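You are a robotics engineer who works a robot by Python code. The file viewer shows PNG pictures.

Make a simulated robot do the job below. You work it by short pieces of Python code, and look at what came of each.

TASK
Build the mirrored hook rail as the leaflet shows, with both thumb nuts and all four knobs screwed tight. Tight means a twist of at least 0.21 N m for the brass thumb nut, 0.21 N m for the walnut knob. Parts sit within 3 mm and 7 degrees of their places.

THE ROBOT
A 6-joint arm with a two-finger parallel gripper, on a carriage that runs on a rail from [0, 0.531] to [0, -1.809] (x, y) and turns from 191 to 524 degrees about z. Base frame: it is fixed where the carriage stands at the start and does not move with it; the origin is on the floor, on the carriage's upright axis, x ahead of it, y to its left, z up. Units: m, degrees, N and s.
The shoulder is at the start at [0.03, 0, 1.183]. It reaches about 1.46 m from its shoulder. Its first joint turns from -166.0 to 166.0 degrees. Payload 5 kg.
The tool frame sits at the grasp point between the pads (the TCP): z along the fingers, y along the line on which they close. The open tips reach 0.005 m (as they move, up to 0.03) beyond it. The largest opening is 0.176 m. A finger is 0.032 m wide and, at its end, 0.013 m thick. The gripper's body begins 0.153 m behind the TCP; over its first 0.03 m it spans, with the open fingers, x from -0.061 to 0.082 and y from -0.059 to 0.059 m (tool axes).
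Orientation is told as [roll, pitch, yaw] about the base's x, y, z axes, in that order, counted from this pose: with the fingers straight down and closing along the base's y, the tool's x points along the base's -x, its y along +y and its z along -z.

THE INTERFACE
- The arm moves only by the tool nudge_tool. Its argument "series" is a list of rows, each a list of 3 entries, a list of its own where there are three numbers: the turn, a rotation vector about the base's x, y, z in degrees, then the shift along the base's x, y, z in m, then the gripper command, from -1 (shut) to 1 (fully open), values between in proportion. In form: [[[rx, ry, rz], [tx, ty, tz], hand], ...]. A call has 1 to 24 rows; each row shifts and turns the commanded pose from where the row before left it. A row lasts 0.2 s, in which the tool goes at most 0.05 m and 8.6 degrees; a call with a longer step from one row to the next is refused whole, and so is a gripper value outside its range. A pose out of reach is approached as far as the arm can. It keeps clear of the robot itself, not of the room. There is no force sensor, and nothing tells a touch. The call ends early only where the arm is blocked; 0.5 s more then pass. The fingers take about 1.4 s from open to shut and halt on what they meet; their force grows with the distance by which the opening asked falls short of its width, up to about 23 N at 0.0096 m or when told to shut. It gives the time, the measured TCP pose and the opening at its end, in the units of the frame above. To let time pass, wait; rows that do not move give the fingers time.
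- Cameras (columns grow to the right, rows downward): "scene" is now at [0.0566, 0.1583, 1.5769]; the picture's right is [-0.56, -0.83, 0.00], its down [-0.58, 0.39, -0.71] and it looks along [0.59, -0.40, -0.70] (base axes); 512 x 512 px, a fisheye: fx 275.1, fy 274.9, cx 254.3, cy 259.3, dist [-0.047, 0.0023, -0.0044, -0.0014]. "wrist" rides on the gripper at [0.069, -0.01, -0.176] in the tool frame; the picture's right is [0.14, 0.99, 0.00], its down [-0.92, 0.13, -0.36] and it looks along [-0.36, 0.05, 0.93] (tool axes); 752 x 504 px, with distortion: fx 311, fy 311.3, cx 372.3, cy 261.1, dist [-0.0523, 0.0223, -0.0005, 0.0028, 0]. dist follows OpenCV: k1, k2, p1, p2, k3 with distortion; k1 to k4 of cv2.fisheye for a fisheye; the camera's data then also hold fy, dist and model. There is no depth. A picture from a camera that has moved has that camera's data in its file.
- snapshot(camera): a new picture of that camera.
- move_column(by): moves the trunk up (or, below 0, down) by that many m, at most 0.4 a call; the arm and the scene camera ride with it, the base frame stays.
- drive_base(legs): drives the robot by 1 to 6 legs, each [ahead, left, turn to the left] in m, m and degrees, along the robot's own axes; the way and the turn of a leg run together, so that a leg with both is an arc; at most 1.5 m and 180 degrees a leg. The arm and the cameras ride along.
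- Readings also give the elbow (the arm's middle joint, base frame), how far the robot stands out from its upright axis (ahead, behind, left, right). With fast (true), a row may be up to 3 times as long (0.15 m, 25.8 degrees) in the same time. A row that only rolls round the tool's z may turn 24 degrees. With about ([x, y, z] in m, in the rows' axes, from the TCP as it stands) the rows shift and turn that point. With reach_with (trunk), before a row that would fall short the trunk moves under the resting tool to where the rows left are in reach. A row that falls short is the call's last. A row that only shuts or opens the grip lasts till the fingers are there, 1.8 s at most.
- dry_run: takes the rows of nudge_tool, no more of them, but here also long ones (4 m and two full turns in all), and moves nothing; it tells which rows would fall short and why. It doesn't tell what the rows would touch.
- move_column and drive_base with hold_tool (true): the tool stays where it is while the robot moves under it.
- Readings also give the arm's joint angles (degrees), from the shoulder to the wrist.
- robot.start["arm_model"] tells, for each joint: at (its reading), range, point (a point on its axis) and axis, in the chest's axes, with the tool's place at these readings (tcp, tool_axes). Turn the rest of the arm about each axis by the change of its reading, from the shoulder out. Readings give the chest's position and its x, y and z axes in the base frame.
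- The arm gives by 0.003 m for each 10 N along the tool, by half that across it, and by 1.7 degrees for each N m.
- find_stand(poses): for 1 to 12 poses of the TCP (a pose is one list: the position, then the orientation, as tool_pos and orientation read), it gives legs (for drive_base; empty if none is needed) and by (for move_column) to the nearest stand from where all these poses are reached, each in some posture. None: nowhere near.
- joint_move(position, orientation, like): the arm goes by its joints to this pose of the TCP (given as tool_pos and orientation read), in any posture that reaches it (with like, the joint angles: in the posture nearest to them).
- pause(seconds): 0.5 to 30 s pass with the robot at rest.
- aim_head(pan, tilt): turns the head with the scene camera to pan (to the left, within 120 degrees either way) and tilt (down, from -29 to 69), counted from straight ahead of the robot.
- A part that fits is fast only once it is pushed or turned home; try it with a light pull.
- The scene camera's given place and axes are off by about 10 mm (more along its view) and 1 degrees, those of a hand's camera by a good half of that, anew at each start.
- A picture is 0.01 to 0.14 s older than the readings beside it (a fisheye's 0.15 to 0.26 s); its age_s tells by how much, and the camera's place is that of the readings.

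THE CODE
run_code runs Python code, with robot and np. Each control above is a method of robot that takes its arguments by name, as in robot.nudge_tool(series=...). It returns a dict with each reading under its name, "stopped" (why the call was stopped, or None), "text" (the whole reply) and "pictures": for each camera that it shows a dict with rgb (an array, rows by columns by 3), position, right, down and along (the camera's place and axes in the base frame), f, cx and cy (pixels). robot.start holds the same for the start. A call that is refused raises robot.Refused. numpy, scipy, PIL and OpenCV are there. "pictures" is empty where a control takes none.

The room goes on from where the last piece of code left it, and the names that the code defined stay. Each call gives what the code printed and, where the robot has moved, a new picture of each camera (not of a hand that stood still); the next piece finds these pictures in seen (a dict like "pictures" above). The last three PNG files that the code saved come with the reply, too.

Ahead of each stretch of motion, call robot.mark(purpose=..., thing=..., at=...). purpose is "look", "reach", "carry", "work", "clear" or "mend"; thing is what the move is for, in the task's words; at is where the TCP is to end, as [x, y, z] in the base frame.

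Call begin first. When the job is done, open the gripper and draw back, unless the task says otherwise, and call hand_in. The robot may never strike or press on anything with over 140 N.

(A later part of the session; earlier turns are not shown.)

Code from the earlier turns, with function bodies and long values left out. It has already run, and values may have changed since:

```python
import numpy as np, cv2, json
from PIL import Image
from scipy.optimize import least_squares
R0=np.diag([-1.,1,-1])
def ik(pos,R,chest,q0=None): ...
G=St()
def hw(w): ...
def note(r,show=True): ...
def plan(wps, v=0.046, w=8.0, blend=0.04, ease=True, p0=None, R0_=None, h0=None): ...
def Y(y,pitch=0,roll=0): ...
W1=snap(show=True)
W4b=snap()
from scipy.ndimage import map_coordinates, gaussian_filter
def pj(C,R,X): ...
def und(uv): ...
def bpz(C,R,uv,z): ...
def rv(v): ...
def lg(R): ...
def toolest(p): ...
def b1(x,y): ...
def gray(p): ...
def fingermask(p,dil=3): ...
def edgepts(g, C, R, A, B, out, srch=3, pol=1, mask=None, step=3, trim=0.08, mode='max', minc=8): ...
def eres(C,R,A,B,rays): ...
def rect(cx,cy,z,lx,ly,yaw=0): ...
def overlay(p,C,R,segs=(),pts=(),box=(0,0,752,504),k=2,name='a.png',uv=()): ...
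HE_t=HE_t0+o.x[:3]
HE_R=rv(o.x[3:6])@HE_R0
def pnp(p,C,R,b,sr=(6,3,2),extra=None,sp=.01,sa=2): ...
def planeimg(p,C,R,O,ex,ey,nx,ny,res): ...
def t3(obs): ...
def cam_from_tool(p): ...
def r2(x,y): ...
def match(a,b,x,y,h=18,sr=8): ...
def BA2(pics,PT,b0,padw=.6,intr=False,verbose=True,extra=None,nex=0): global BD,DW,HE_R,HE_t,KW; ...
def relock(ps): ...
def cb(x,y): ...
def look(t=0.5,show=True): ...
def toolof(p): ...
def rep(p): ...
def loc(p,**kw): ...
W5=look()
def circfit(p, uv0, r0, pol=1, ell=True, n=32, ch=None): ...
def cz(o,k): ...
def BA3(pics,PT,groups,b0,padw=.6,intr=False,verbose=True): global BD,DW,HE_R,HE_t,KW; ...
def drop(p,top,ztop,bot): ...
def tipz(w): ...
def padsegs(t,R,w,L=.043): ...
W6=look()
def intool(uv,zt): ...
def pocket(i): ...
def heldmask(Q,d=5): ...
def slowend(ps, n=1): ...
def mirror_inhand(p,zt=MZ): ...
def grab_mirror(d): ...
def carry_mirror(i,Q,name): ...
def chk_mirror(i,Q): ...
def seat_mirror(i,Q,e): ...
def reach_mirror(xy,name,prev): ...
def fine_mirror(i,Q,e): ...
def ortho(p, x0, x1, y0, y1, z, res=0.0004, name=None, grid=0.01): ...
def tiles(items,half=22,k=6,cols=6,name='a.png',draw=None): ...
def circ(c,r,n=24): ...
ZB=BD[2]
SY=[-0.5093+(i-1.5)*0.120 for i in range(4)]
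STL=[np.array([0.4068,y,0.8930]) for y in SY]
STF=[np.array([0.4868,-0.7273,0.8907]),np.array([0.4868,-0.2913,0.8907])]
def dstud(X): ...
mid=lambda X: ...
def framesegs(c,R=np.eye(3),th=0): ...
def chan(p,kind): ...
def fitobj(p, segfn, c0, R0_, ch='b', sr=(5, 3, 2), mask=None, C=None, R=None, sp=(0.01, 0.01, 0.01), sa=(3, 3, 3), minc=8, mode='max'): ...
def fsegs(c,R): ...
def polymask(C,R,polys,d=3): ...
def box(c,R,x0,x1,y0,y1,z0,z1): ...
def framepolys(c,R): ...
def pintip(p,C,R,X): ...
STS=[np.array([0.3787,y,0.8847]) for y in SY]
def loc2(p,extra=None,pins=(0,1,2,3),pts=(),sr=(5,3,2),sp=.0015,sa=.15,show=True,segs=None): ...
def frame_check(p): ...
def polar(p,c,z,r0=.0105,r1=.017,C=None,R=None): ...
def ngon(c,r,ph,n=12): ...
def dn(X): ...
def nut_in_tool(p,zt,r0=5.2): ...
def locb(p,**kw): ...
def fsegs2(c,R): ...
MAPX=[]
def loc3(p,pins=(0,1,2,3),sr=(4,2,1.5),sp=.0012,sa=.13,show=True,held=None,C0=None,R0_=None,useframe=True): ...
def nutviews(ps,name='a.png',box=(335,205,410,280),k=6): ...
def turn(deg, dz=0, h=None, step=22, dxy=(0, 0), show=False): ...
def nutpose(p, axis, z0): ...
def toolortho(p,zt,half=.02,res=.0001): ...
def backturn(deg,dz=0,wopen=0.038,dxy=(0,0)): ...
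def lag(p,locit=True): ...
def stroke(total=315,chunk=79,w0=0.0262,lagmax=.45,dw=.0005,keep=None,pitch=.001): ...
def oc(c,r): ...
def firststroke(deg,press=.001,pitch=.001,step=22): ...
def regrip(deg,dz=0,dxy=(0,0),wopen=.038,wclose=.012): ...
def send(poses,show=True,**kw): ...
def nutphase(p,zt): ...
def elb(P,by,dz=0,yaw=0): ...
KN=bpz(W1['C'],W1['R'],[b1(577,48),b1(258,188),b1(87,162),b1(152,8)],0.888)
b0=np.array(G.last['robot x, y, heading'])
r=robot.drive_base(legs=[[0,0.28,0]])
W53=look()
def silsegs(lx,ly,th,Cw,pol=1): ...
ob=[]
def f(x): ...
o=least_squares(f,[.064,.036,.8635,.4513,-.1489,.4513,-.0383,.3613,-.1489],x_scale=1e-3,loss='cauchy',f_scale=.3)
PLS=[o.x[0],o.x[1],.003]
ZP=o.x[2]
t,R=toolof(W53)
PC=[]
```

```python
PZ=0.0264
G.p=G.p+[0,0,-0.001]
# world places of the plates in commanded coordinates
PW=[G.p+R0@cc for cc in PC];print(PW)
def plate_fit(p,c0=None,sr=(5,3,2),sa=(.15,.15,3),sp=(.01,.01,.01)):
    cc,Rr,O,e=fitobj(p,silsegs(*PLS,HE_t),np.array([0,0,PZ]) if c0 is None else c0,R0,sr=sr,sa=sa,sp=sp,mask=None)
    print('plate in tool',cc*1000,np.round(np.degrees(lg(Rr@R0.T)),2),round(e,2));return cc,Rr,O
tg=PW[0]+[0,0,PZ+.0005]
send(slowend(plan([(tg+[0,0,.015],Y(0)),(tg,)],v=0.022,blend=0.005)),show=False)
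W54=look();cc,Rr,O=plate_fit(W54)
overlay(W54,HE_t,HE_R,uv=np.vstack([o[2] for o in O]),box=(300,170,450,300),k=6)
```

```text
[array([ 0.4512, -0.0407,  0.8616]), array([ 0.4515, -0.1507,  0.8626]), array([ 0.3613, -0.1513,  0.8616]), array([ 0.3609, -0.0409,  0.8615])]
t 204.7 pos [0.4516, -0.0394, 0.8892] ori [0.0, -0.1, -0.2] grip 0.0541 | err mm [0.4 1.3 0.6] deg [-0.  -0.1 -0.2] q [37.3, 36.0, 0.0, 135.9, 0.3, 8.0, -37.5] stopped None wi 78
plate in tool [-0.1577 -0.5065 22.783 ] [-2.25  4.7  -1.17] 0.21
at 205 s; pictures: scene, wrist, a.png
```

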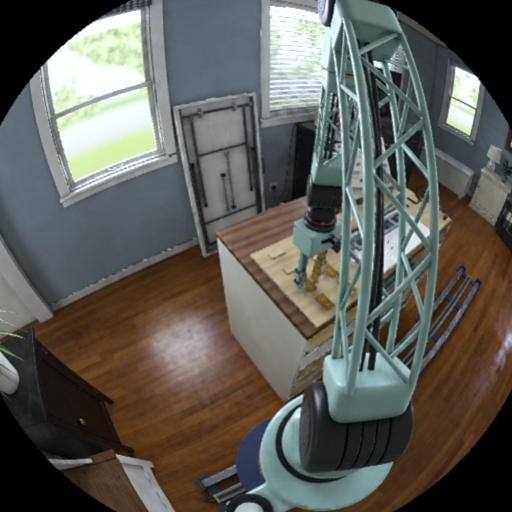

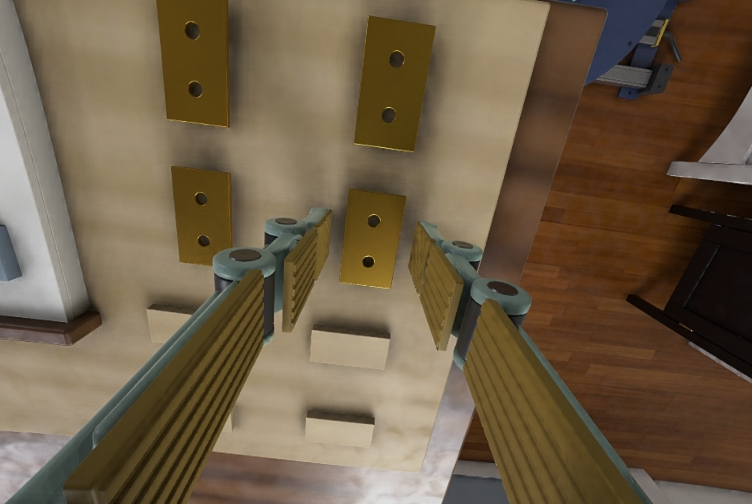

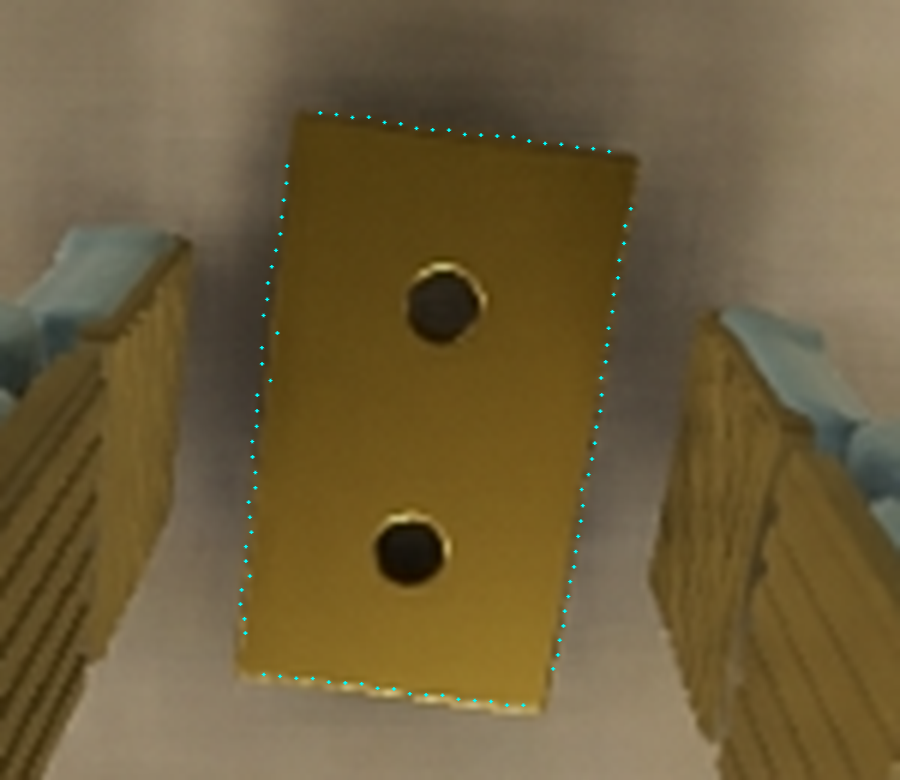

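```python
def holeuv(p,C,R,X,rad=.0036,it=2):
    u=pj(C,R,X)[0];r0=np.linalg.norm(pj(C,R,X+np.array([0,rad,0]))[0]-u)
    if not(10<u[0]<742 and 10<u[1]<494): return None
    g=gray(p);gs=gaussian_filter(g,r0*.6);x0,y0=int(round(u[0])),int(round(u[1]));w=gs[y0-5:y0+6,x0-5:x0+6];j,i=np.unravel_index(w.argmin(),w.shape)
    return circfit(p,(x0-5+i,y0-5+j),r0)[0]
PH={}
for k,c in enumerate(((.4512,-.0383),(.4512,-.1488))):
    for sg in(-1,1):
        X=np.array([c[0]+sg*.014,c[1],.863]);ob=[(p['C'],p['R'],holeuv(p,p['C'],p['R'],X)) for p in (W4b,W5,W6)]
        PH[k,sg],e=t3(ob);print(k,sg,PH[k,sg],e)
ZP=np.mean([v[2] for v in PH.values()]);print(ZP)
PXY=[(.4512,-.0383),(.4512,-.1488),(.3612,-.1488),(.3612,-.0383)]
def loc_pl(p,ks,C0=None,R0_=None,show=True):
    if C0 is None:C0,R0_=cam_from_tool(p)
    PP=[]
    for k in ks:
        for sg in(-1,1):
            X=np.array([PXY[k][0]+sg*.014,PXY[k][1],ZP]);u=holeuv(p,C0,R0_,X)
            if u is not None: PP.append((X,u))
    def f(x): return np.r_[np.concatenate([(pj(C0+x[:3],rv(x[3:])@R0_,X)[0]-u)/.25 for X,u in PP]),x[:3]/[.003,.003,.0015],x[3:]/np.radians(.13)]
    o=least_squares(f,np.zeros(6),x_scale=1e-3);x=o.x;p['C'],p['R']=C0+x[:3],rv(x[3:])@R0_
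    if show: print('locpl',np.round(x[:3]*1000,1),np.round(np.degrees(x[3:]),2),len(PP),'rms',round(np.std(o.fun[:-6])*.25,2),end=' ');rep(p)
    return toolof(p)
_=loc_pl(W53,range(4));t,R=loc_pl(W54,range(4));print('plate in tool',(np.array([*PXY[0],ZP])-t)@R*1000)
```

```text
0 -1 [ 0.4376 -0.0381  0.8628] [[0.1, -0.1], [-0.1, 0.0], [-0.0, 0.1]]
0 1 [ 0.4657 -0.038   0.8626] [[0.1, -0.0], [0.0, 0.0], [-0.1, 0.0]]
1 -1 [ 0.4377 -0.149   0.8634] [[0.1, -0.2], [-0.0, 0.1], [-0.1, 0.2]]
1 1 [ 0.4657 -0.149   0.8633] [[0.0, -0.0], [-0.0, 0.0], [-0.0, 0.1]]
0.8630113670477819
locpl [0.  1.4 0.1] [-0.07  0.02  0.06] 8 rms 0.17 tool [ 0.4505 -0.0355  0.9545] ori [-0.1  -0.06 -0.15] vs cmd [-0.5  2.5 -0.5] [-0.1  -0.06 -0.15]
locpl [-1.6  1.3 -0.2] [-0.13  0.03 -0.03] 8 rms 0.23 tool [ 0.4502 -0.0381  0.889 ] ori [-0.11 -0.05 -0.17] vs cmd [-1.1  2.6  0.4] [-0.11 -0.05 -0.17]
plate in tool [-1.0175 -0.1204 26.0116]
at 205 s; pictures: none, as the robot has not moved
```

```python
def grab_plate(k,ks,d):
    p1=G.p+d
    send([(p1,G.R,hw(0.042)),(p1,G.R,hw(0.028)),(p1,G.R,hw(0.028))],show=False)
    p=look();t,R=loc_pl(p,[j for j in ks if j!=k]) if len(ks)>1 else toolof(p)
    zt=t[2]-ZP
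    Hs=np.array([intool([holeuv(p,HE_t,HE_R,np.array([sg*.014,0,zt]))],zt)[0] for sg in(-1,1)])   # far hole, near hole
    print('holes in tool',Hs*1000,'spacing',np.linalg.norm(Hs[0]-Hs[1])*1000)
    return p,Hs
def platepoly(Hs):
    c=Hs.mean(0);return np.array(box(c,np.eye(3),-.032,.032,-.018,.018,0,.003))
def pair(i): return np.array([(STL[i][0]+STS[i][0])/2,SY[i],ZB])
def chk_pair(i,Hs,th,held,yawsign=1):
    p=look();t,R=loc3(p,pins=[j for j in range(4) if j!=i and j not in G.done],held=held)
    E=np.array([t+R@(Hs[0]+[0,0,th])-STL[i],t+R@(Hs[1]+[0,0,th])-STS[i]]);print('holes-studs mm',np.round(E*1000,2).tolist())
    return p,E
def carry_plate(i,Hs,name,off):
    c=Hs.mean(0);tg=pair(i)+[0,0,STL[i][2]-ZB+.003+.003]-R0@c-off
    robot.mark(purpose='carry',thing=name,at=(pair(i)+[0,0,.03]).tolist())
    send(slowend(plan([(G.p+[0,0,0.058],),([tg[0],tg[1],0.948],Y(0)),(tg,)],v=0.045,blend=0.022)),show=False)
    p,E=chk_pair(i,Hs,.003,heldmask(platepoly(Hs)))
    plview(p,Hs,'a.png');return p,E
def plview(p,Hs,name,i=None):
    S=[(c[j],c[j+1]) for h in Hs for c in [circ(h,.0038)] for j in range(24)]
    overlay(p,HE_t,HE_R,segs=S,box=(315,175,430,300),k=6,name=name)
G.done=[]
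W55,Hs=grab_plate(0,range(4),np.array([.0006,0,.0004]))
if abs(G.last['grip_width']-.036)<.002: W56,E=carry_plate(3,Hs,'first brass plate',np.array([0,.001,0]))
```

```text
t 206.3 pos [0.4515, -0.0379, 0.8912] ori [0.0, -0.1, -0.2] grip 0.0361 | err mm [-0.3  2.8  2.2] deg [-0.  -0.1 -0.2] q [37.3, 35.9, 0.0, 135.9, 0.4, 8.0, -37.5] stopped None wi 79
locpl [-0.4  0.3 -0.6] [ 0.02 -0.02 -0.04] 6 rms 0.18 tool [ 0.4502 -0.0383  0.8903] ori [ 0.02 -0.09 -0.19] vs cmd [-1.6  2.4  1.3] [ 0.02 -0.09 -0.19]
holes in tool [[-15.2189  -0.12    27.251 ]
 [ 12.7641  -0.2219  27.251 ]] spacing 27.983170533291815
t 209.5 pos [0.3923, -0.3294, 0.9273] ori [0.0, -0.1, -0.2] grip 0.0361 | err mm [0.8 0.7 0.5] deg [-0.  -0.1 -0.2] q [59.4, 39.6, 0.0, 112.3, 0.2, 28.0, -59.3] stopped None wi 80
loc [-0.2 -0.1 -1.1] [ 0.06 -0.11  0.04] n 18 2 med 0.08 tool [ 0.3919 -0.3288  0.927 ] ori [-0.01 -0.22 -0.17] vs cmd [0.4 1.4 0.2] [-0.01 -0.22 -0.17]
holes-studs mm [[0.48, 0.38, 3.27], [0.6, 0.36, 11.96]]
at 209 s; pictures: scene, wrist, a.png
```

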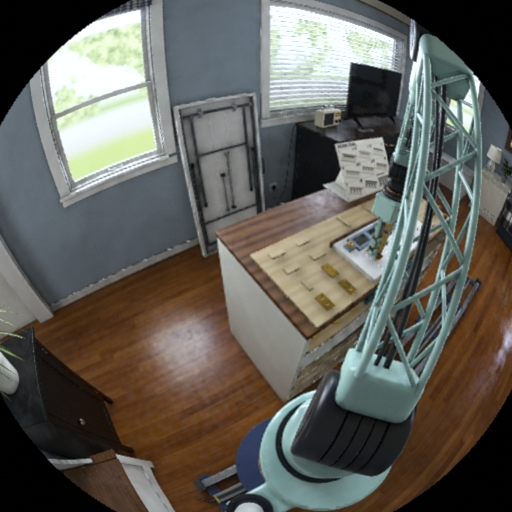

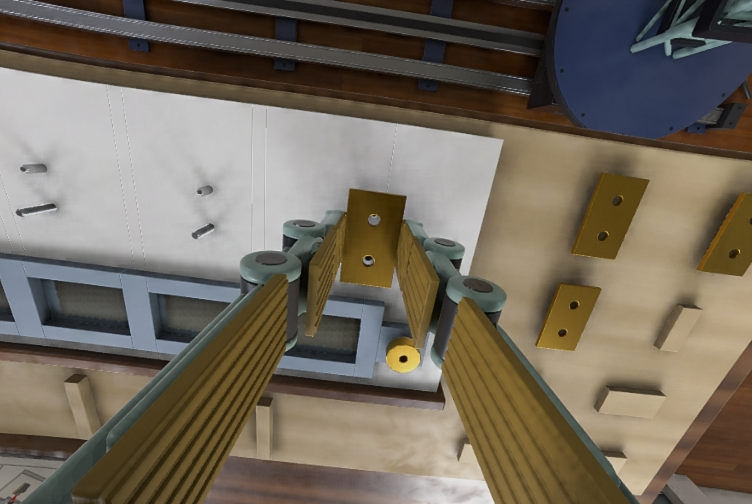

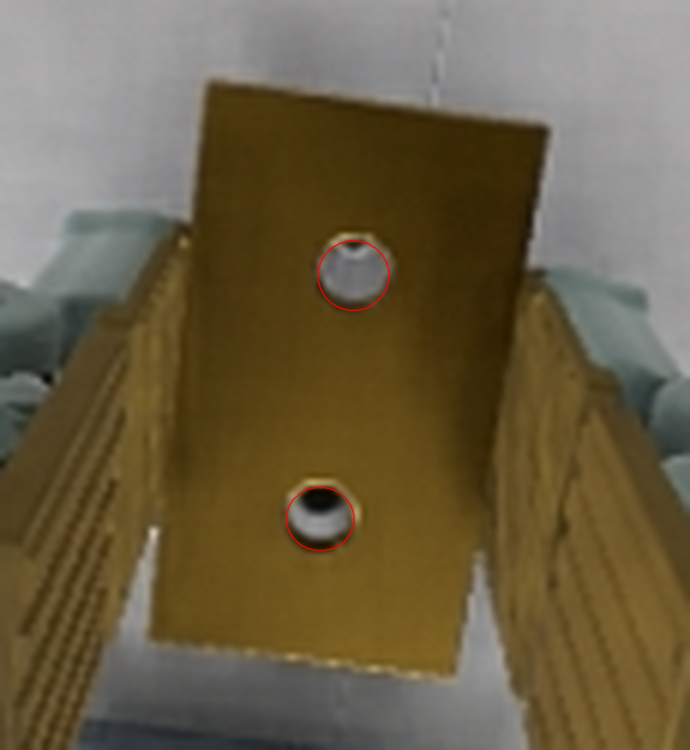

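```python
HB=np.array([.0003,.00015,0])
def seat_plate(i,Hs,E):
    e=E.mean(0);p0=G.p.copy();d=np.array([-e[0]+HB[0],-e[1]-HB[1],0]);D=E[0,2]+STL[i][2]-ZB-.0002
    zs=[.001,.004,.008,.013,.018,D-.003,D-.001,D]
    send([(p0+d+[0,0,-z],G.R,G.h) for z in zs],show=False)
    p,E=chk_pair(i,Hs,.003,heldmask(platepoly(Hs)));plview(p,Hs,'b.png')
    gap=E[0,2]+STL[i][2]-ZB;print('gap mm',gap*1000)
    if gap<.0015:
        send([(G.p,G.R,hw(0.048))],show=False);p=look();plview(p,Hs,'c.png')
        G.done.append(i);c=pair(i);MAPX.append(box(c,np.eye(3),-.032,.032,-.018,.018,0,.003)+[STL[i]])
    return p
W57=seat_plate(3,Hs,E)
```

```text
t 211.9 pos [0.392, -0.329, 0.9042] ori [0.0, -0.1, -0.2] grip 0.0361 | err mm [0.7 1.6 2.2] deg [-0.  -0.1 -0.2] q [59.4, 41.5, 0.0, 112.7, 0.2, 25.8, -59.4] stopped None wi 81
loc [-0.5 -0.6 -1.2] [ 0.01 -0.11 -0.01] n 15 1 med 0.09 tool [ 0.3915 -0.3287  0.9024] ori [-0.01 -0.2  -0.18] vs cmd [0.2 1.9 0.4] [-0.01 -0.2  -0.18]
holes-studs mm [[0.02, 0.4, -21.35], [0.14, 0.39, -12.65]]
gap mm 0.4218436806402437
t 212.9 pos [0.392, -0.329, 0.9042] ori [0.0, -0.1, -0.2] grip 0.0478 | err mm [0.7 1.6 2.2] deg [-0.  -0.1 -0.2] q [59.4, 41.5, 0.0, 112.7, 0.2, 25.8, -59.4] stopped None wi 82
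at 213 s; pictures: scene, wrist, b.png, c.png
```

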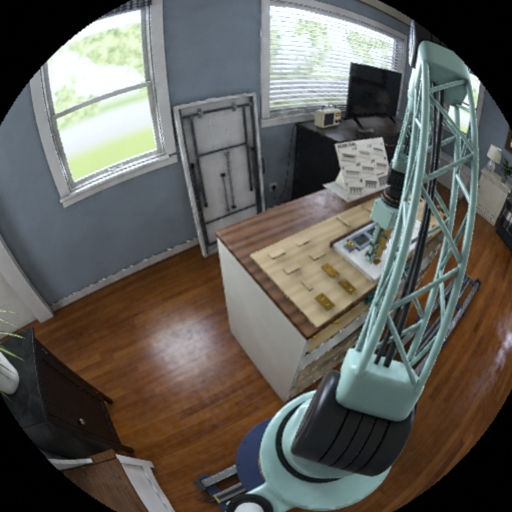

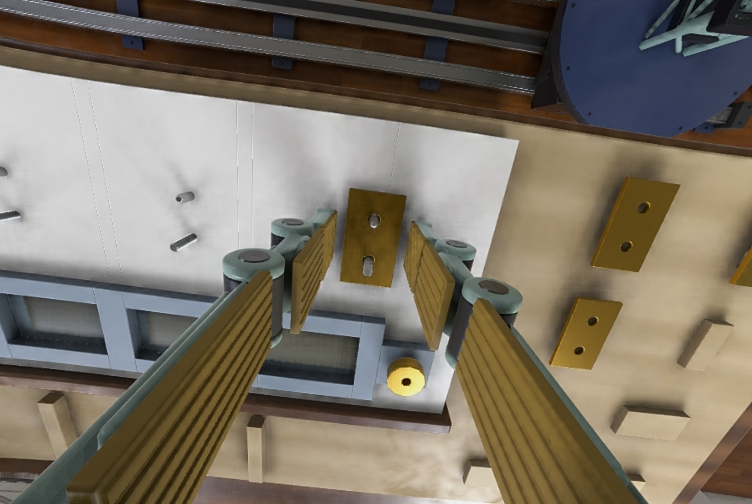

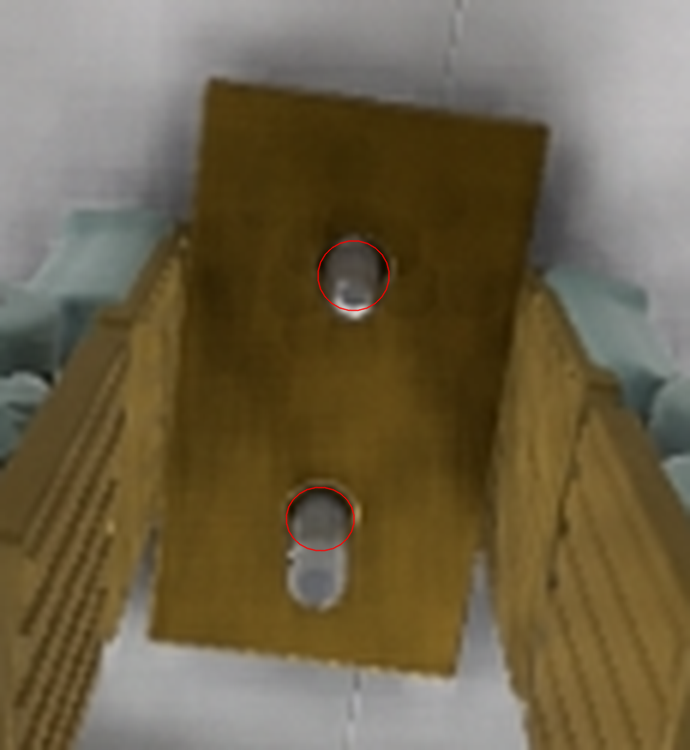

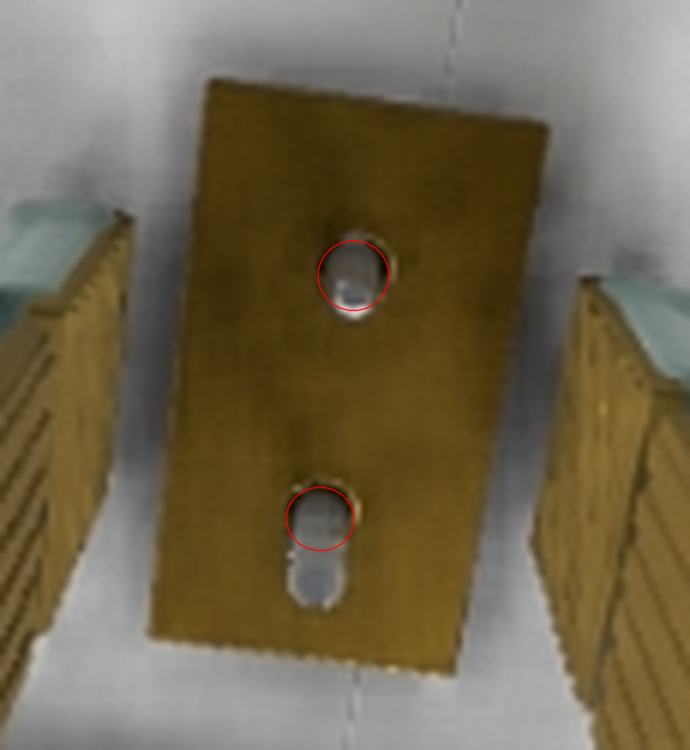

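```python
def reach_plate(k,ks,name,off):
    tg=np.array([*PXY[k],ZP+.0264])-off
    robot.mark(purpose='reach',thing=name,at=[*PXY[k],0.889])
    send(slowend(plan([(G.p+[0,0,0.046],Y(0),hw(0.052)),([tg[0],tg[1],0.945],None,hw(0.054)),(tg+[0,0,0.012],),(tg,)],v=0.046,blend=0.022)),show=False)
    p=look();t,R=loc_pl(p,ks);n=(np.array([*PXY[k],ZP])-t)@R;print('plate in tool',n*1000)
    return p,np.array([*PXY[k],ZP+.0265])-t
def do_plate(k,ks,i,name,off,off2):
    p,d=reach_plate(k,ks,name,off)
    if np.abs(d).max()>.004: print('check');return
    global Hs
    p,Hs=grab_plate(k,ks,d*[.7,1,.8])
    if abs(G.last['grip_width']-.036)>.002: print('grip?');return
    p,E=carry_plate(i,Hs,name,off2)
    return p,E
p,E=do_plate(3,[1,2,3],2,'second brass plate',np.array([-.001,.0024,.0006]),np.array([.0003,.0014,0]))
```

```text
t 216.1 pos [0.3617, -0.0398, 0.8891] ori [-0.1, -0.2, -0.3] grip 0.0538 | err mm [-0.5  0.9  0.3] deg [-0.1 -0.2 -0.3] q [44.0, 34.7, 0.0, 144.2, 2.1, 0.9, -45.8] stopped None wi 83
locpl [-3.   1.5  0.3] [-0.01 -0.53  0.03] 6 rms 3.06 tool [ 0.3602 -0.0374  0.8903] ori [-0.11 -0.69 -0.27] vs cmd [-2.1  3.3  1.5] [-0.11 -0.69 -0.27]
plate in tool [-0.7179 -0.8364 27.3301]
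t 217.5 pos [0.3628, -0.0393, 0.889] ori [-0.1, -0.2, -0.3] grip 0.0358 | err mm [-0.1  2.3  0.9] deg [-0.1 -0.2 -0.3] q [44.0, 34.8, 0.0, 144.1, 2.0, 1.0, -45.7] stopped None wi 84
locpl [ 2.7 -1.7 -6.5] [ 0.08 -0.25 -1.3 ] 4 rms 2.66 tool [ 0.3662 -0.0421  0.8827] ori [-0.05 -0.39 -1.56] vs cmd [ 3.3 -0.5 -5.4] [-0.05 -0.39 -1.56]
holes in tool [[-10.5334  -0.2881  19.7087]
 [ 16.8222  -0.3798  19.7087]] spacing 27.35578591710882
t 221.2 pos [0.3948, -0.4482, 0.9195] ori [-0.1, -0.2, -0.3] grip 0.0358 | err mm [-0.8  2.2  0.3] deg [-0.1 -0.2 -0.3] q [63.4, 45.9, 0.0, 97.3, 0.1, 36.7, -63.2] stopped None wi 85
loc [ 0.7  0.2 -0.5] [ 0.05 -0.07  0.07] n 19 1 med 0.1 tool [ 0.3956 -0.4477  0.9193] ori [-0.07 -0.22 -0.26] vs cmd [-0.   2.7  0.1] [-0.07 -0.22 -0.26]
holes-studs mm [[-0.59, 1.23, 3.16], [0.15, 1.26, 11.86]]
at 221 s; pictures: scene, wrist, a.png
```

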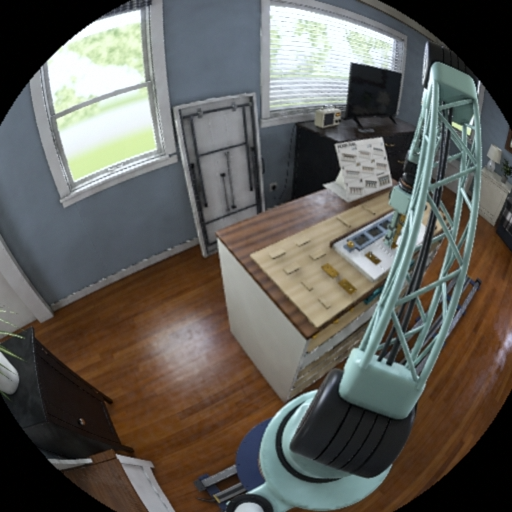

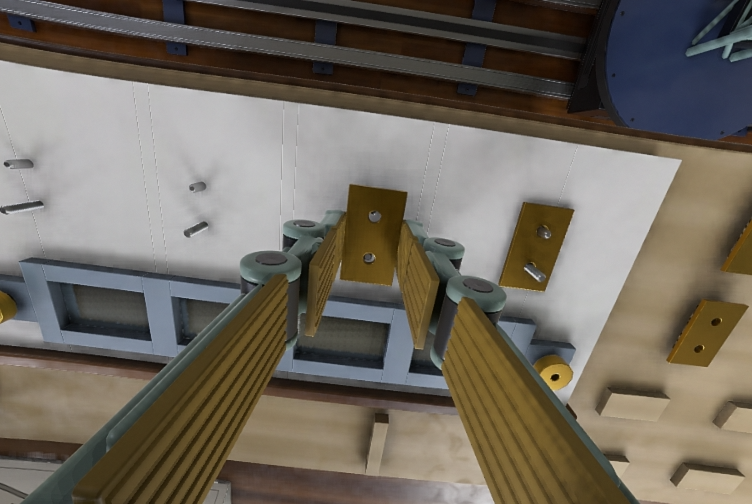

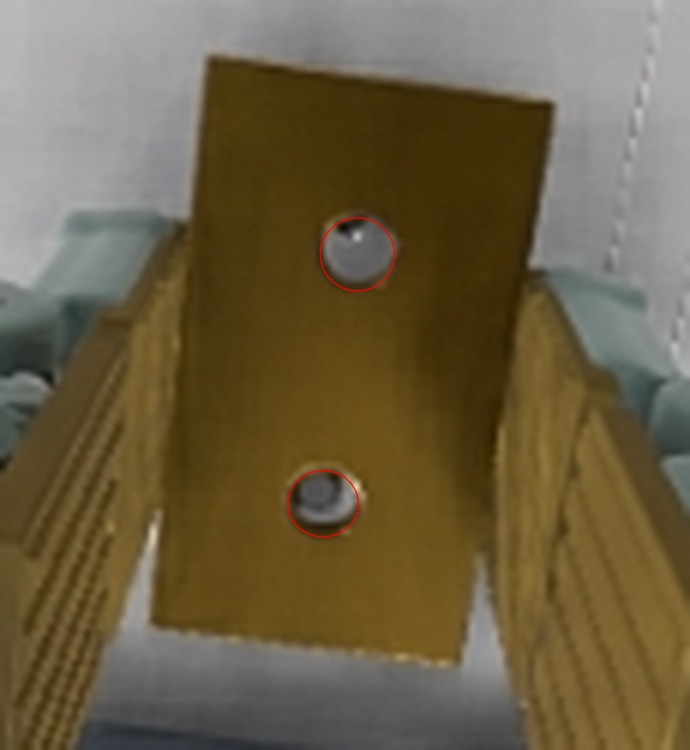

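```python
Hs=intool(pj(HE_t,HE_R,Hs),0.0250);print(Hs*1000,np.linalg.norm(Hs[0]-Hs[1]))
t,R=toolof(p);E=np.array([t+R@(Hs[0]+[0,0,.003])-STL[2],t+R@(Hs[1]+[0,0,.003])-STS[2]]);print(E*1000)
def handmask(p,d=4):
    # the two fingers, by colour below the pads' line, joined to the picture's lower edge
    m=fingermask(p,1).astype(np.uint8);w=p['grip'];out=np.zeros_like(m)
    for sg in(-1,1):
        for z0,z1,y0,y1,hx in((tipz(w),-.02,w/2,w/2+.028,.019),(-.01,-.075,w/2-.001,w/2+.034,.019),(-.06,-.13,w/2-.002,.06,.02)):
            Q=[[x,sg*y,z] for x in(-hx,hx) for y in(y0,y1) for z in(z0,z1)]
            cv2.fillConvexPoly(out,cv2.convexHull(np.round(pj(HE_t,HE_R,Q)).astype(np.int32)),1)
    return cv2.dilate(out,np.ones((2*d+1,2*d+1),np.uint8))>0
def loc_pl(p,ks,C0=None,R0_=None,show=True):
    if C0 is None:C0,R0_=cam_from_tool(p)
    PP=[];hm=handmask(p)
    for k in ks:
        for sg in(-1,1):
            X=np.array([PXY[k][0]+sg*.014,PXY[k][1],ZP]);u=holeuv(p,C0,R0_,X)
            if u is not None and not hm[int(u[1]),int(u[0])]: PP.append((X,u))
    def f(x): return np.r_[np.concatenate([(pj(C0+x[:3],rv(x[3:])@R0_,X)[0]-u)/.3 for X,u in PP]+[np.zeros(0)]),x[:3]/[.002,.002,.001],x[3:]/np.radians(.13)]
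    o=least_squares(f,np.zeros(6),x_scale=1e-3);x=o.x;p['C'],p['R']=C0+x[:3],rv(x[3:])@R0_
    p['rms']=np.std(o.fun[:-6])*.3 if PP else 0
    if show: print('locpl',np.round(x[:3]*1000,1),np.round(np.degrees(x[3:]),2),len(PP),'rms',round(p['rms'],2),end=' ');rep(p)
    return toolof(p)
print([(i,q['t'],q['grip']) for i,q in enumerate(G.pics) if i>82])
t,R=loc_pl(G.pics[84],[1,2,3]);print(t[2]-ZP);t,R=loc_pl(G.pics[85],[1,2]);print(t[2]-ZP)
im=G.pics[85]['rgb'].copy();im[handmask(G.pics[85])]//=2;Image.fromarray(im).save('a.png')
```

```text
[[-12.5154  -0.1154  25.    ]
 [ 15.6141  -0.2097  25.    ]] 0.028129615362366953
[[ 1.4101  1.3859 -2.1238]
 [ 1.3807  1.4195  6.57  ]]
[(83, 212.9, 0.0478), (84, 216.1, 0.0538), (85, 217.5, 0.0358), (86, 221.2, 0.0358)]
locpl [-0.8  1.4 -0.3] [0.02 0.02 0.03] 3 rms 0.04 tool [ 0.3608 -0.0375  0.8892] ori [-0.09 -0.14 -0.27] vs cmd [-1.4  3.2  0.4] [-0.09 -0.14 -0.27]
0.02616034091321584
locpl [-0.7  0.9 -0.2] [ 0.02  0.01 -0.  ] 1 rms 0.01 tool [ 0.362  -0.0383  0.8888] ori [-0.11 -0.13 -0.26] vs cmd [-0.9  3.3  0.7] [-0.11 -0.13 -0.26]
0.025788716770166586
at 221 s; pictures: a.png
```

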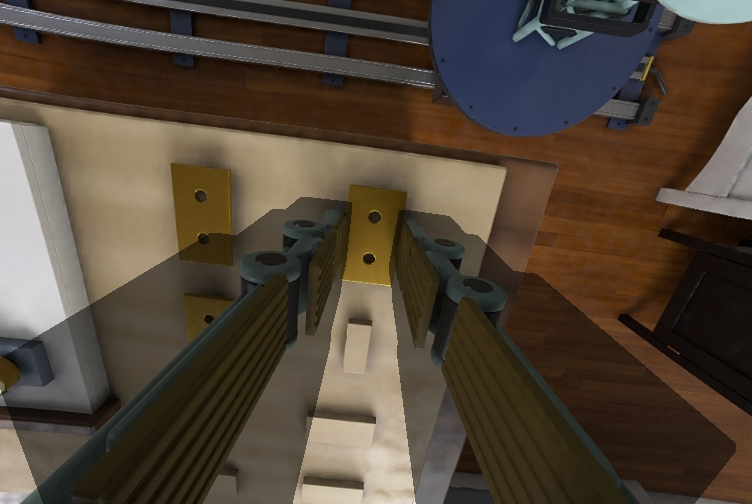

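```python
def handmask(p,d=3):
    w=p['grip'];out=np.zeros((504,752),np.uint8)
    for sg in(-1,1):
        for z0,z1,y0,y1,hx in((tipz(w),-.008,w/2,w/2+.016,.016),(-.008,-.028,w/2,w/2+.028,.016),(-.02,-.07,w/2,w/2+.026,.016),(-.06,-.13,w/2,.048,.016)):
            Q=[[x,sg*y,z] for x in(-hx,hx) for y in(y0,y1) for z in(z0,z1)]
            cv2.fillConvexPoly(out,cv2.convexHull(np.round(pj(HE_t,HE_R,Q)).astype(np.int32)),1)
    return cv2.dilate(out,np.ones((2*d+1,2*d+1),np.uint8))>0
def seat_plate(i,Hs,E):
    e=E.mean(0);p0=G.p.copy();d=np.array([-e[0]+HB[0],-e[1]-HB[1],0]);D=E[0,2]+STL[i][2]-ZB-.0002
    if np.abs(d).max()>.004: print('large error');return
    zs=[0,.001,.004,.008,.013,D-.004,D-.0012,D]
    send([(p0+d+[0,0,-z],G.R,G.h) for z in zs],show=False)
    p,E=chk_pair(i,Hs,.003,heldmask(platepoly(Hs)));plview(p,Hs,'b.png')
    gap=E[0,2]+STL[i][2]-ZB;print('gap mm',gap*1000)
    if gap<.0022:
        send([(G.p,G.R,hw(0.048))],show=False);p=look();plview(p,Hs,'c.png')
        G.done.append(i);c=pair(i);MAPX.append(box(c,np.eye(3),-.032,.032,-.018,.018,0,.003)+[STL[i]])
    return p
Hs=intool(pj(HE_t,HE_R,Hs),0.0254)
t,R=toolof(p);E=np.array([t+R@(Hs[0]+[0,0,.003])-STL[2],t+R@(Hs[1]+[0,0,.003])-STS[2]])
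W58=seat_plate(2,Hs,E)
```

```text
t 223.5 pos [0.3951, -0.4499, 0.9003] ori [-0.1, -0.2, -0.3] grip 0.0358 | err mm [0.7 2.1 0.1] deg [-0.1 -0.2 -0.3] q [63.5, 47.2, 0.0, 97.2, 0.2, 35.4, -63.4] stopped None wi 86
loc [-0.7  0.1  0.2] [ 0.05 -0.08  0.06] n 18 1 med 0.12 tool [ 0.3951 -0.4497  0.9012] ori [-0.01 -0.19 -0.26] vs cmd [0.7 2.3 1. ] [-0.01 -0.19 -0.26]
holes-studs mm [[1.05, -0.6, -20.67], [0.97, -0.57, -11.96]]
gap mm 1.0986258314605868
t 224.8 pos [0.3963, -0.4515, 0.9022] ori [-0.1, -0.2, -0.3] grip 0.0473 | err mm [1.9 0.5 2. ] deg [-0.1 -0.2 -0.3] q [63.6, 47.2, 0.0, 97.2, 0.2, 35.5, -63.4] stopped None wi 87
at 225 s; pictures: scene, wrist, b.png, c.png
```

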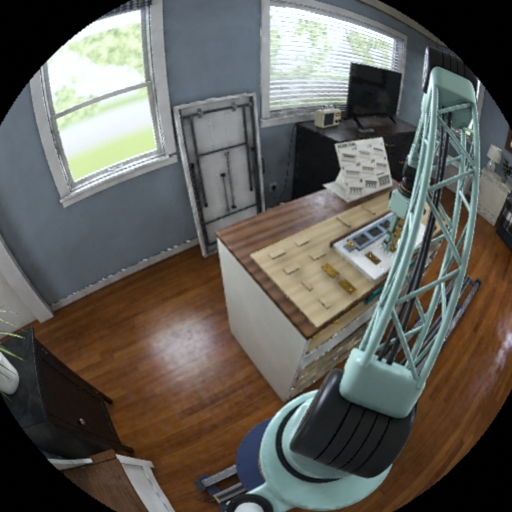

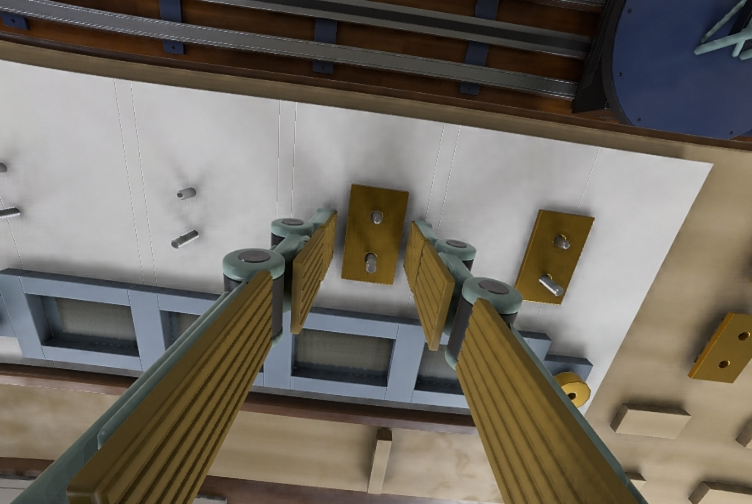

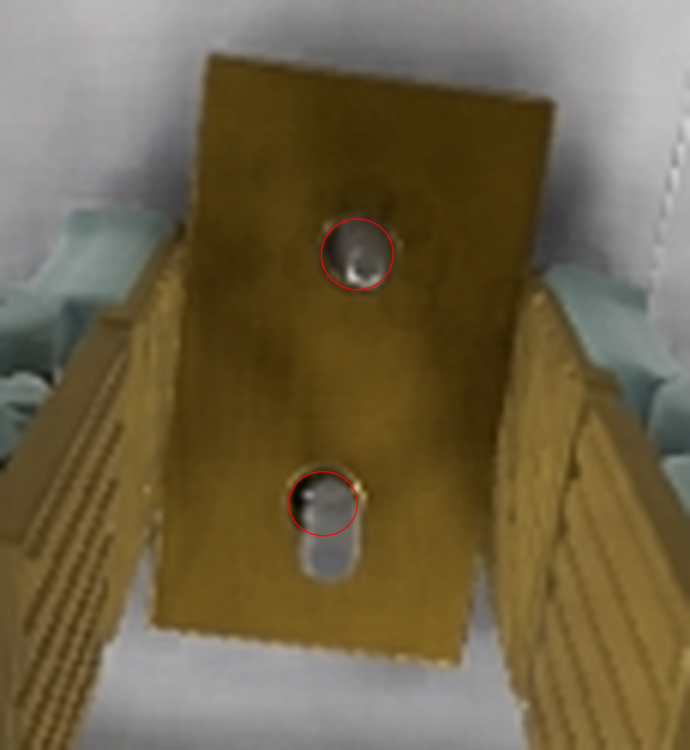

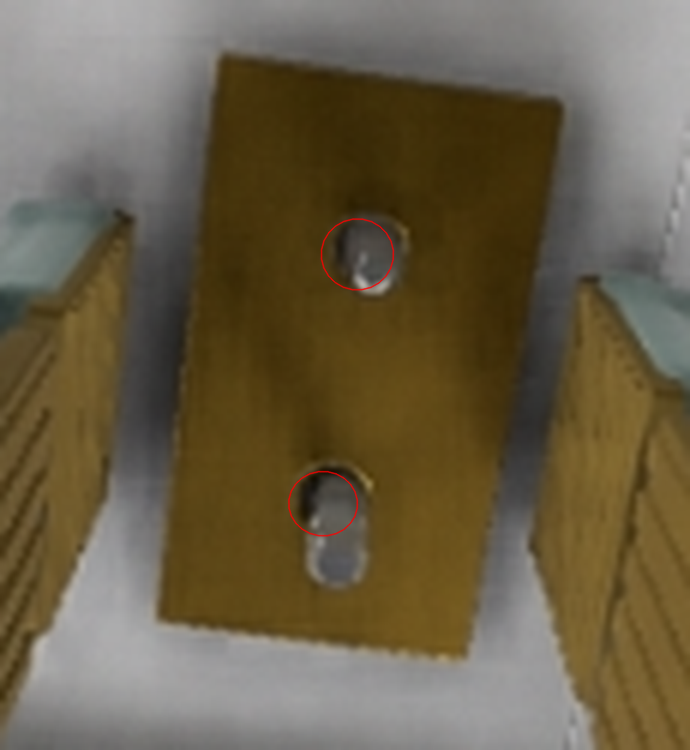

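```python
def holes_tool(p,zt):
    Hs=np.array([intool([holeuv(p,HE_t,HE_R,np.array([sg*.014,0,zt]))],zt)[0] for sg in(-1,1)])
    sp=np.linalg.norm(Hs[0]-Hs[1]);return Hs,(zt-HE_t[2])*.02805/sp+HE_t[2]
def depth_est(p,offz):
    zr=toolest(p)[0][2]-ZP;zc=p['cp'][2]+offz-ZP;Hs,zs=holes_tool(p,zc);z=np.median([zr,zc,zs])
    print('depth mm read/cmd/spacing',np.round([zr*1e3,zc*1e3,zs*1e3],1));return z
def do_plate(k,i,name,off,off2):
    global Hs
    tg=np.array([*PXY[k],ZP+.0266])-off
    robot.mark(purpose='reach',thing=name,at=[*PXY[k],0.889])
    send(slowend(plan([(G.p+[0,0,0.046],Y(0),hw(0.052)),([tg[0],tg[1],0.945],None,hw(0.054)),(tg+[0,0,0.012],),(tg,)],v=0.046,blend=0.022)),show=False)
    p=look();z=depth_est(p,off[2]);c=holes_tool(p,z)[0].mean(0);print('plate in tool',c*1000)
    d=np.array([-c[0]*.7,c[1],(.0267-z)*.8])
    if np.abs(d).max()>.004: print('check');return p,None
    p1=G.p+d
    send([(p1,G.R,hw(0.042)),(p1,G.R,hw(0.028)),(p1,G.R,hw(0.028))],show=False)
    p=look();z=depth_est(p,off[2]);Hs=holes_tool(p,z)[0];print(Hs*1000)
    if abs(G.last['grip_width']-.036)>.002 or abs(z-.0266)>.002: print('grip?');return p,None
    return carry_plate(i,Hs,name,off2)
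p,E=do_plate(2,1,'third brass plate',np.array([-.001,.0028,.0005]),np.array([.0003,.002,0]))
```

```text
t 228.1 pos [0.3639, -0.1501, 0.8907] ori [-0.1, -0.1, -0.4] grip 0.0533 | err mm [1.7 1.5 1.6] deg [-0.1 -0.1 -0.4] q [52.4, 36.2, 0.0, 134.0, -0.1, 9.6, -51.9] stopped None wi 88
depth mm read/cmd/spacing [28.1 26.6 28.6]
plate in tool [ 0.8237  0.7823 28.1318]
t 229.5 pos [0.3632, -0.1505, 0.8897] ori [-0.2, -0.1, -0.4] grip 0.0361 | err mm [1.6 0.3 1.7] deg [-0.2 -0.1 -0.4] q [52.3, 36.4, 0.0, 134.0, -0.2, 9.4, -51.8] stopped None wi 89
depth mm read/cmd/spacing [26.2 25.5 26.7]
[[-12.985   -0.2002  26.2195]
 [ 15.0043  -0.2294  26.2195]]
t 233.2 pos [0.3934, -0.5696, 0.9268] ori [-0.1, -0.1, -0.3] grip 0.0361 | err mm [-0.   1.5  1.1] deg [-0.1 -0.1 -0.3] q [66.8, 52.7, 0.0, 79.0, 0.0, 48.0, -66.5] stopped None wi 90
loc [ 0.4  0.2 -0.2] [-0.09 -0.09 -0.01] n 22 1 med 0.11 tool [ 0.3943 -0.5693  0.9268] ori [-0.18 -0.14 -0.32] vs cmd [0.9 1.8 1.1] [-0.18 -0.14 -0.32]
holes-studs mm [[0.54, -0.39, 4.11], [0.65, -0.27, 12.84]]
at 233 s; pictures: scene, wrist, a.png
```

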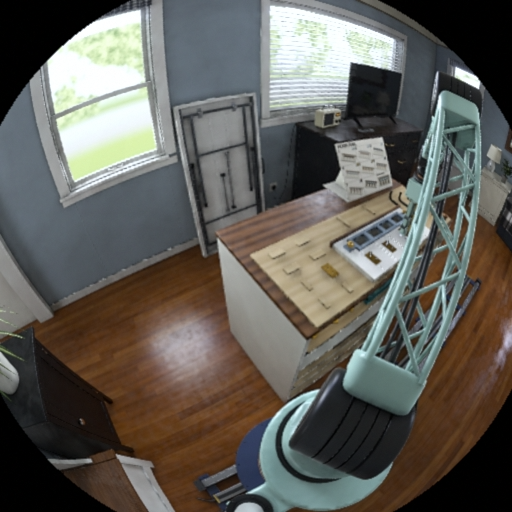

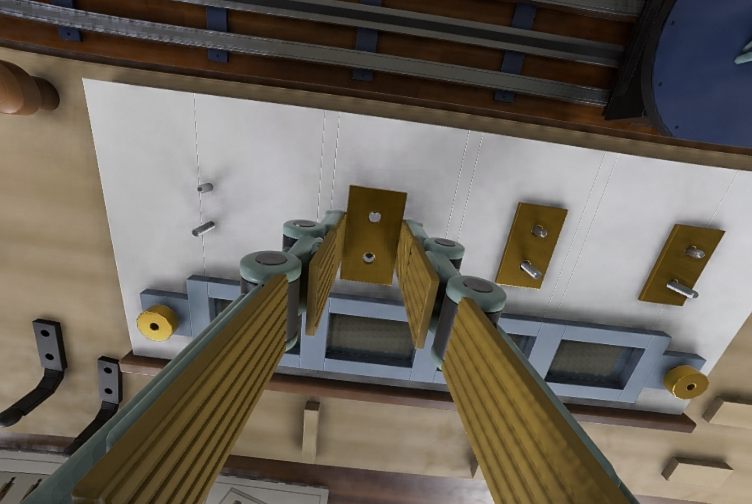

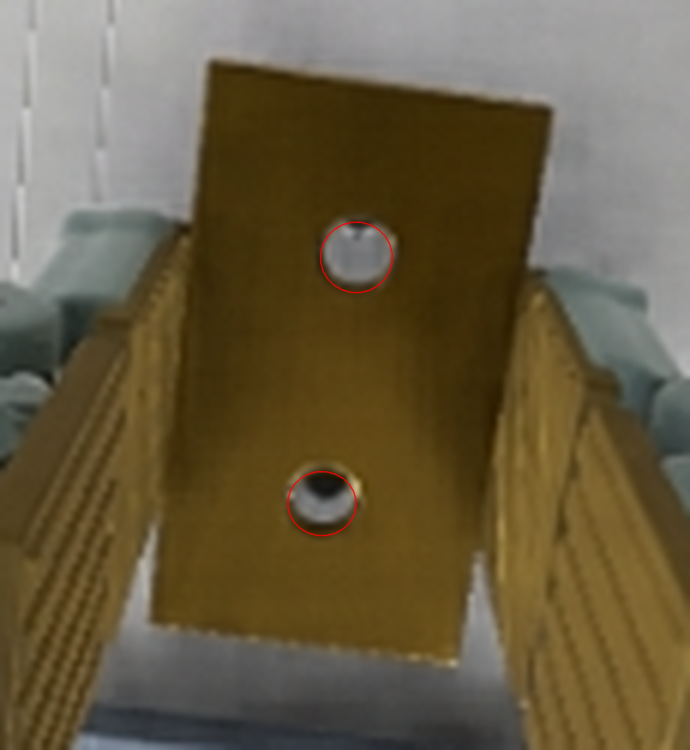

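```python
W59=seat_plate(1,Hs,E-[0,0,.0005])
if 1 in G.done:
    p,E=do_plate(1,0,'fourth brass plate',np.array([-.0003,.002,.0013]),np.array([.0008,.0018,.001]))
```

```text
t 235.5 pos [0.3938, -0.5695, 0.9019] ori [-0.1, -0.1, -0.3] grip 0.0361 | err mm [0.7 1.4 1.4] deg [-0.1 -0.1 -0.3] q [66.9, 54.2, 0.0, 79.4, 0.0, 46.2, -66.5] stopped None wi 91
loc [-0.7  0.3 -1.1] [-0.1  -0.05 -0.04] n 22 1 med 0.1 tool [ 0.394  -0.5694  0.9015] ori [-0.23 -0.14 -0.32] vs cmd [0.8 1.5 1. ] [-0.23 -0.14 -0.32]
holes-studs mm [[0.21, -0.47, -21.17], [0.32, -0.34, -12.44]]
gap mm 0.597387095181201
t 236.6 pos [0.3941, -0.5688, 0.902] ori [0.0, -0.1, -0.3] grip 0.047 | err mm [1.  2.1 1.5] deg [-0.  -0.1 -0.3] q [66.9, 54.2, 0.0, 79.5, 0.0, 46.2, -66.6] stopped None wi 92
t 240.6 pos [0.4515, -0.1504, 0.8908] ori [-0.1, 0.0, 0.0] grip 0.0531 | err mm [-0.   0.4  2.5] deg [-0.1 -0.  -0. ] q [45.7, 38.2, 0.0, 126.7, -0.6, 15.0, -45.1] stopped None wi 93
depth mm read/cmd/spacing [27.3 26.6 27. ]
plate in tool [-1.0123  1.3815 27.0181]
t 242.1 pos [0.452, -0.1474, 0.8899] ori [-0.1, 0.0, 0.0] grip 0.0363 | err mm [-0.2  2.   1.9] deg [-0.1 -0.  -0. ] q [45.4, 38.2, 0.0, 126.8, -0.6, 14.8, -44.9] stopped None wi 94
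depth mm read/cmd/spacing [26.7 26.3 26. ]
[[-14.9985  -0.126   26.272 ]
 [ 13.0957  -0.2175  26.272 ]]
t 246.5 pos [0.3919, -0.6907, 0.9242] ori [-0.1, 0.0, 0.0] grip 0.0363 | err mm [ 0.9  0.2 -0.6] deg [-0.1 -0.  -0. ] q [69.6, 63.0, 0.0, 54.9, -0.1, 62.0, -69.5] stopped None wi 95
loc [-0.5  0.6 -0.2] [-0.12 -0.11  0.08] n 18 0 med 0.07 tool [ 0.3915 -0.6897  0.9245] ori [-0.23 -0.09  0.07] vs cmd [ 0.5  1.2 -0.3] [-0.23 -0.09  0.07]
holes-studs mm [[-0.26, -0.63, 1.77], [-0.25, -0.76, 10.52]]
at 246 s; pictures: scene, wrist, b.png, c.png, a.png
```

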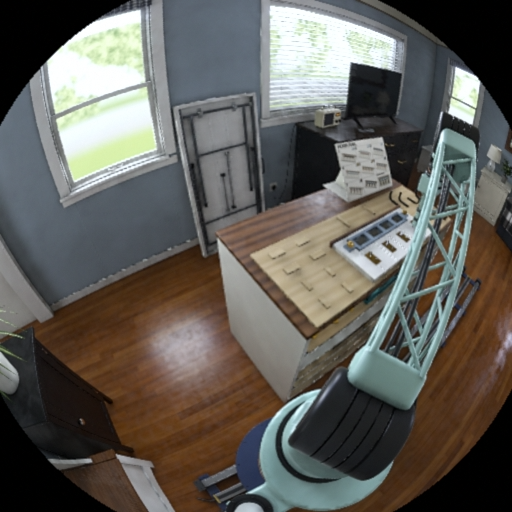

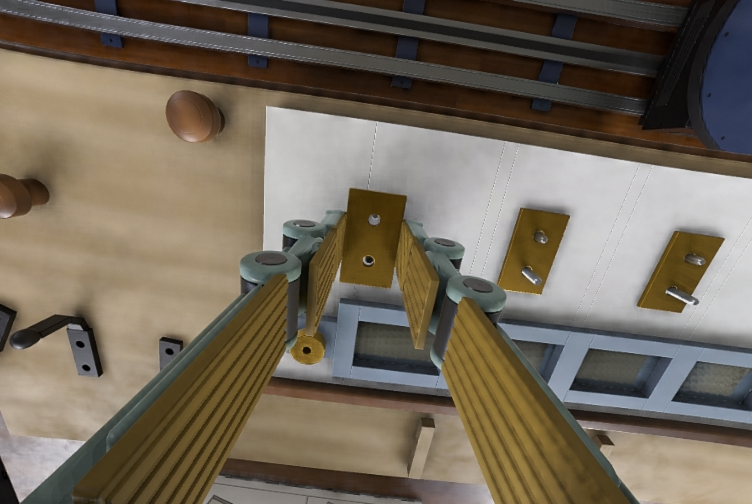

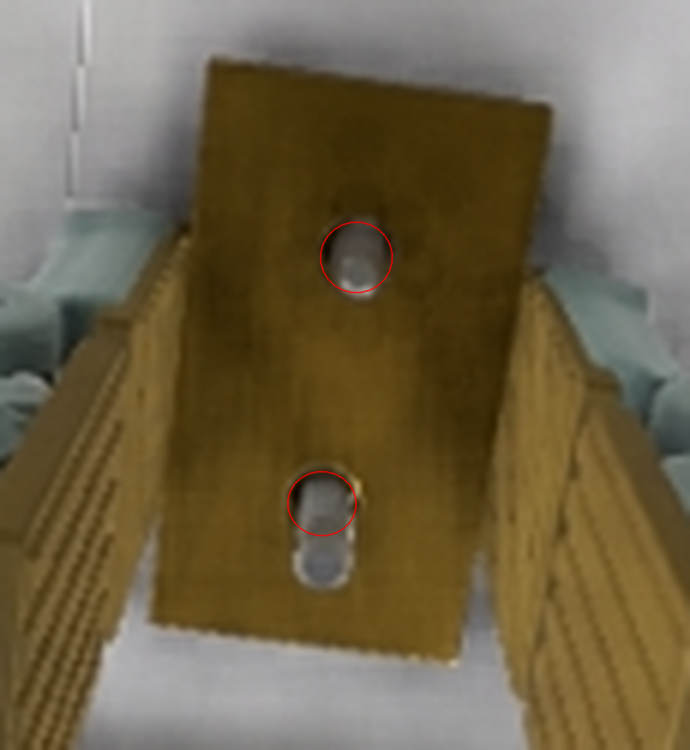

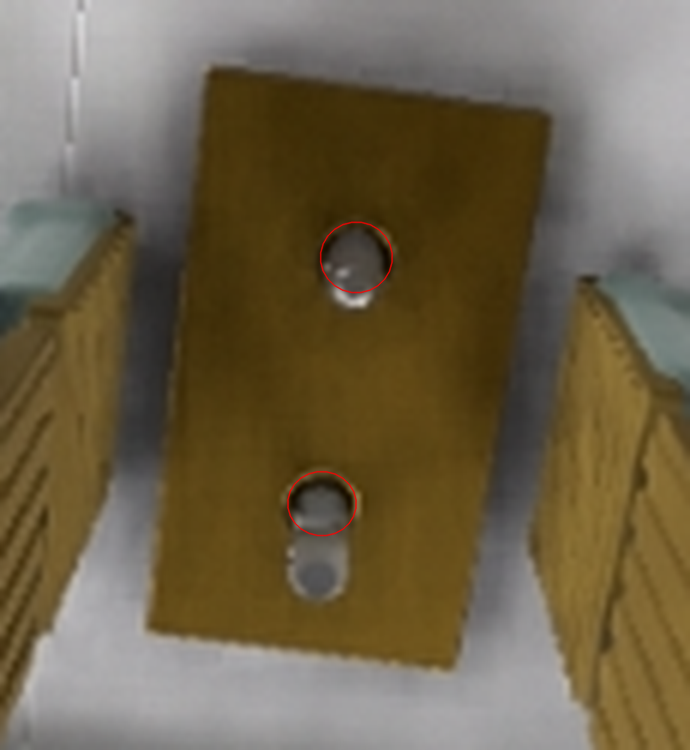

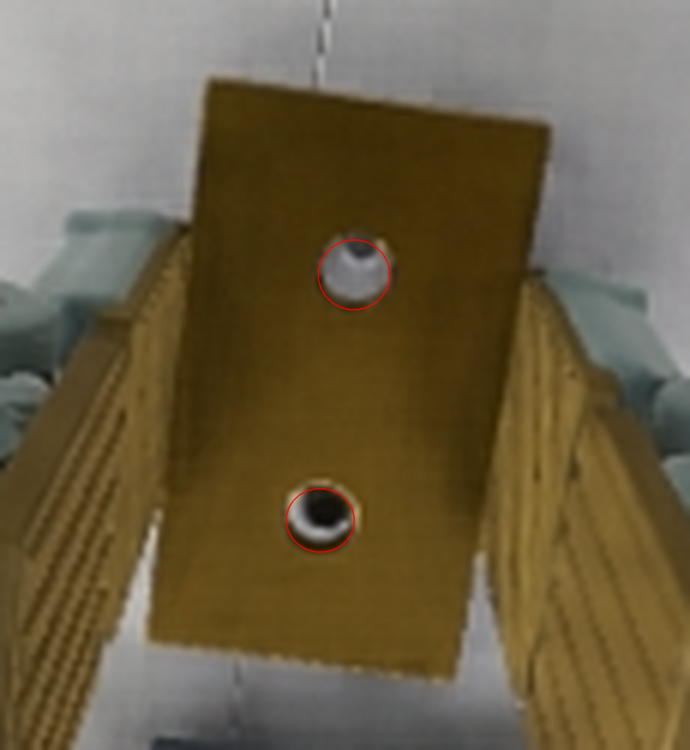

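```python
W60=seat_plate(0,Hs,E-[0,0,.0005])
```

```text
t 248.8 pos [0.3927, -0.688, 0.9036] ori [-0.1, 0.0, 0.0] grip 0.0363 | err mm [1.1 2.4 1.6] deg [-0.1 -0.  -0. ] q [69.5, 63.9, 0.0, 55.6, -0.1, 60.4, -69.5] stopped None wi 96
loc [-0.9  0.1 -0.5] [-0.08 -0.1   0.08] n 18 0 med 0.07 tool [ 0.392  -0.6883  0.9026] ori [-0.24 -0.1   0.07] vs cmd [0.4 2.1 0.6] [-0.24 -0.1   0.07]
holes-studs mm [[0.28, 0.73, -20.13], [0.29, 0.61, -11.38]]
gap mm 1.6367833424080214
t 249.8 pos [0.3927, -0.688, 0.9036] ori [-0.1, 0.0, 0.0] grip 0.0478 | err mm [1.1 2.4 1.6] deg [-0.1 -0.  -0. ] q [69.5, 63.9, 0.0, 55.6, -0.1, 60.4, -69.5] stopped None wi 97
at 250 s; pictures: scene, wrist, b.png, c.png
```

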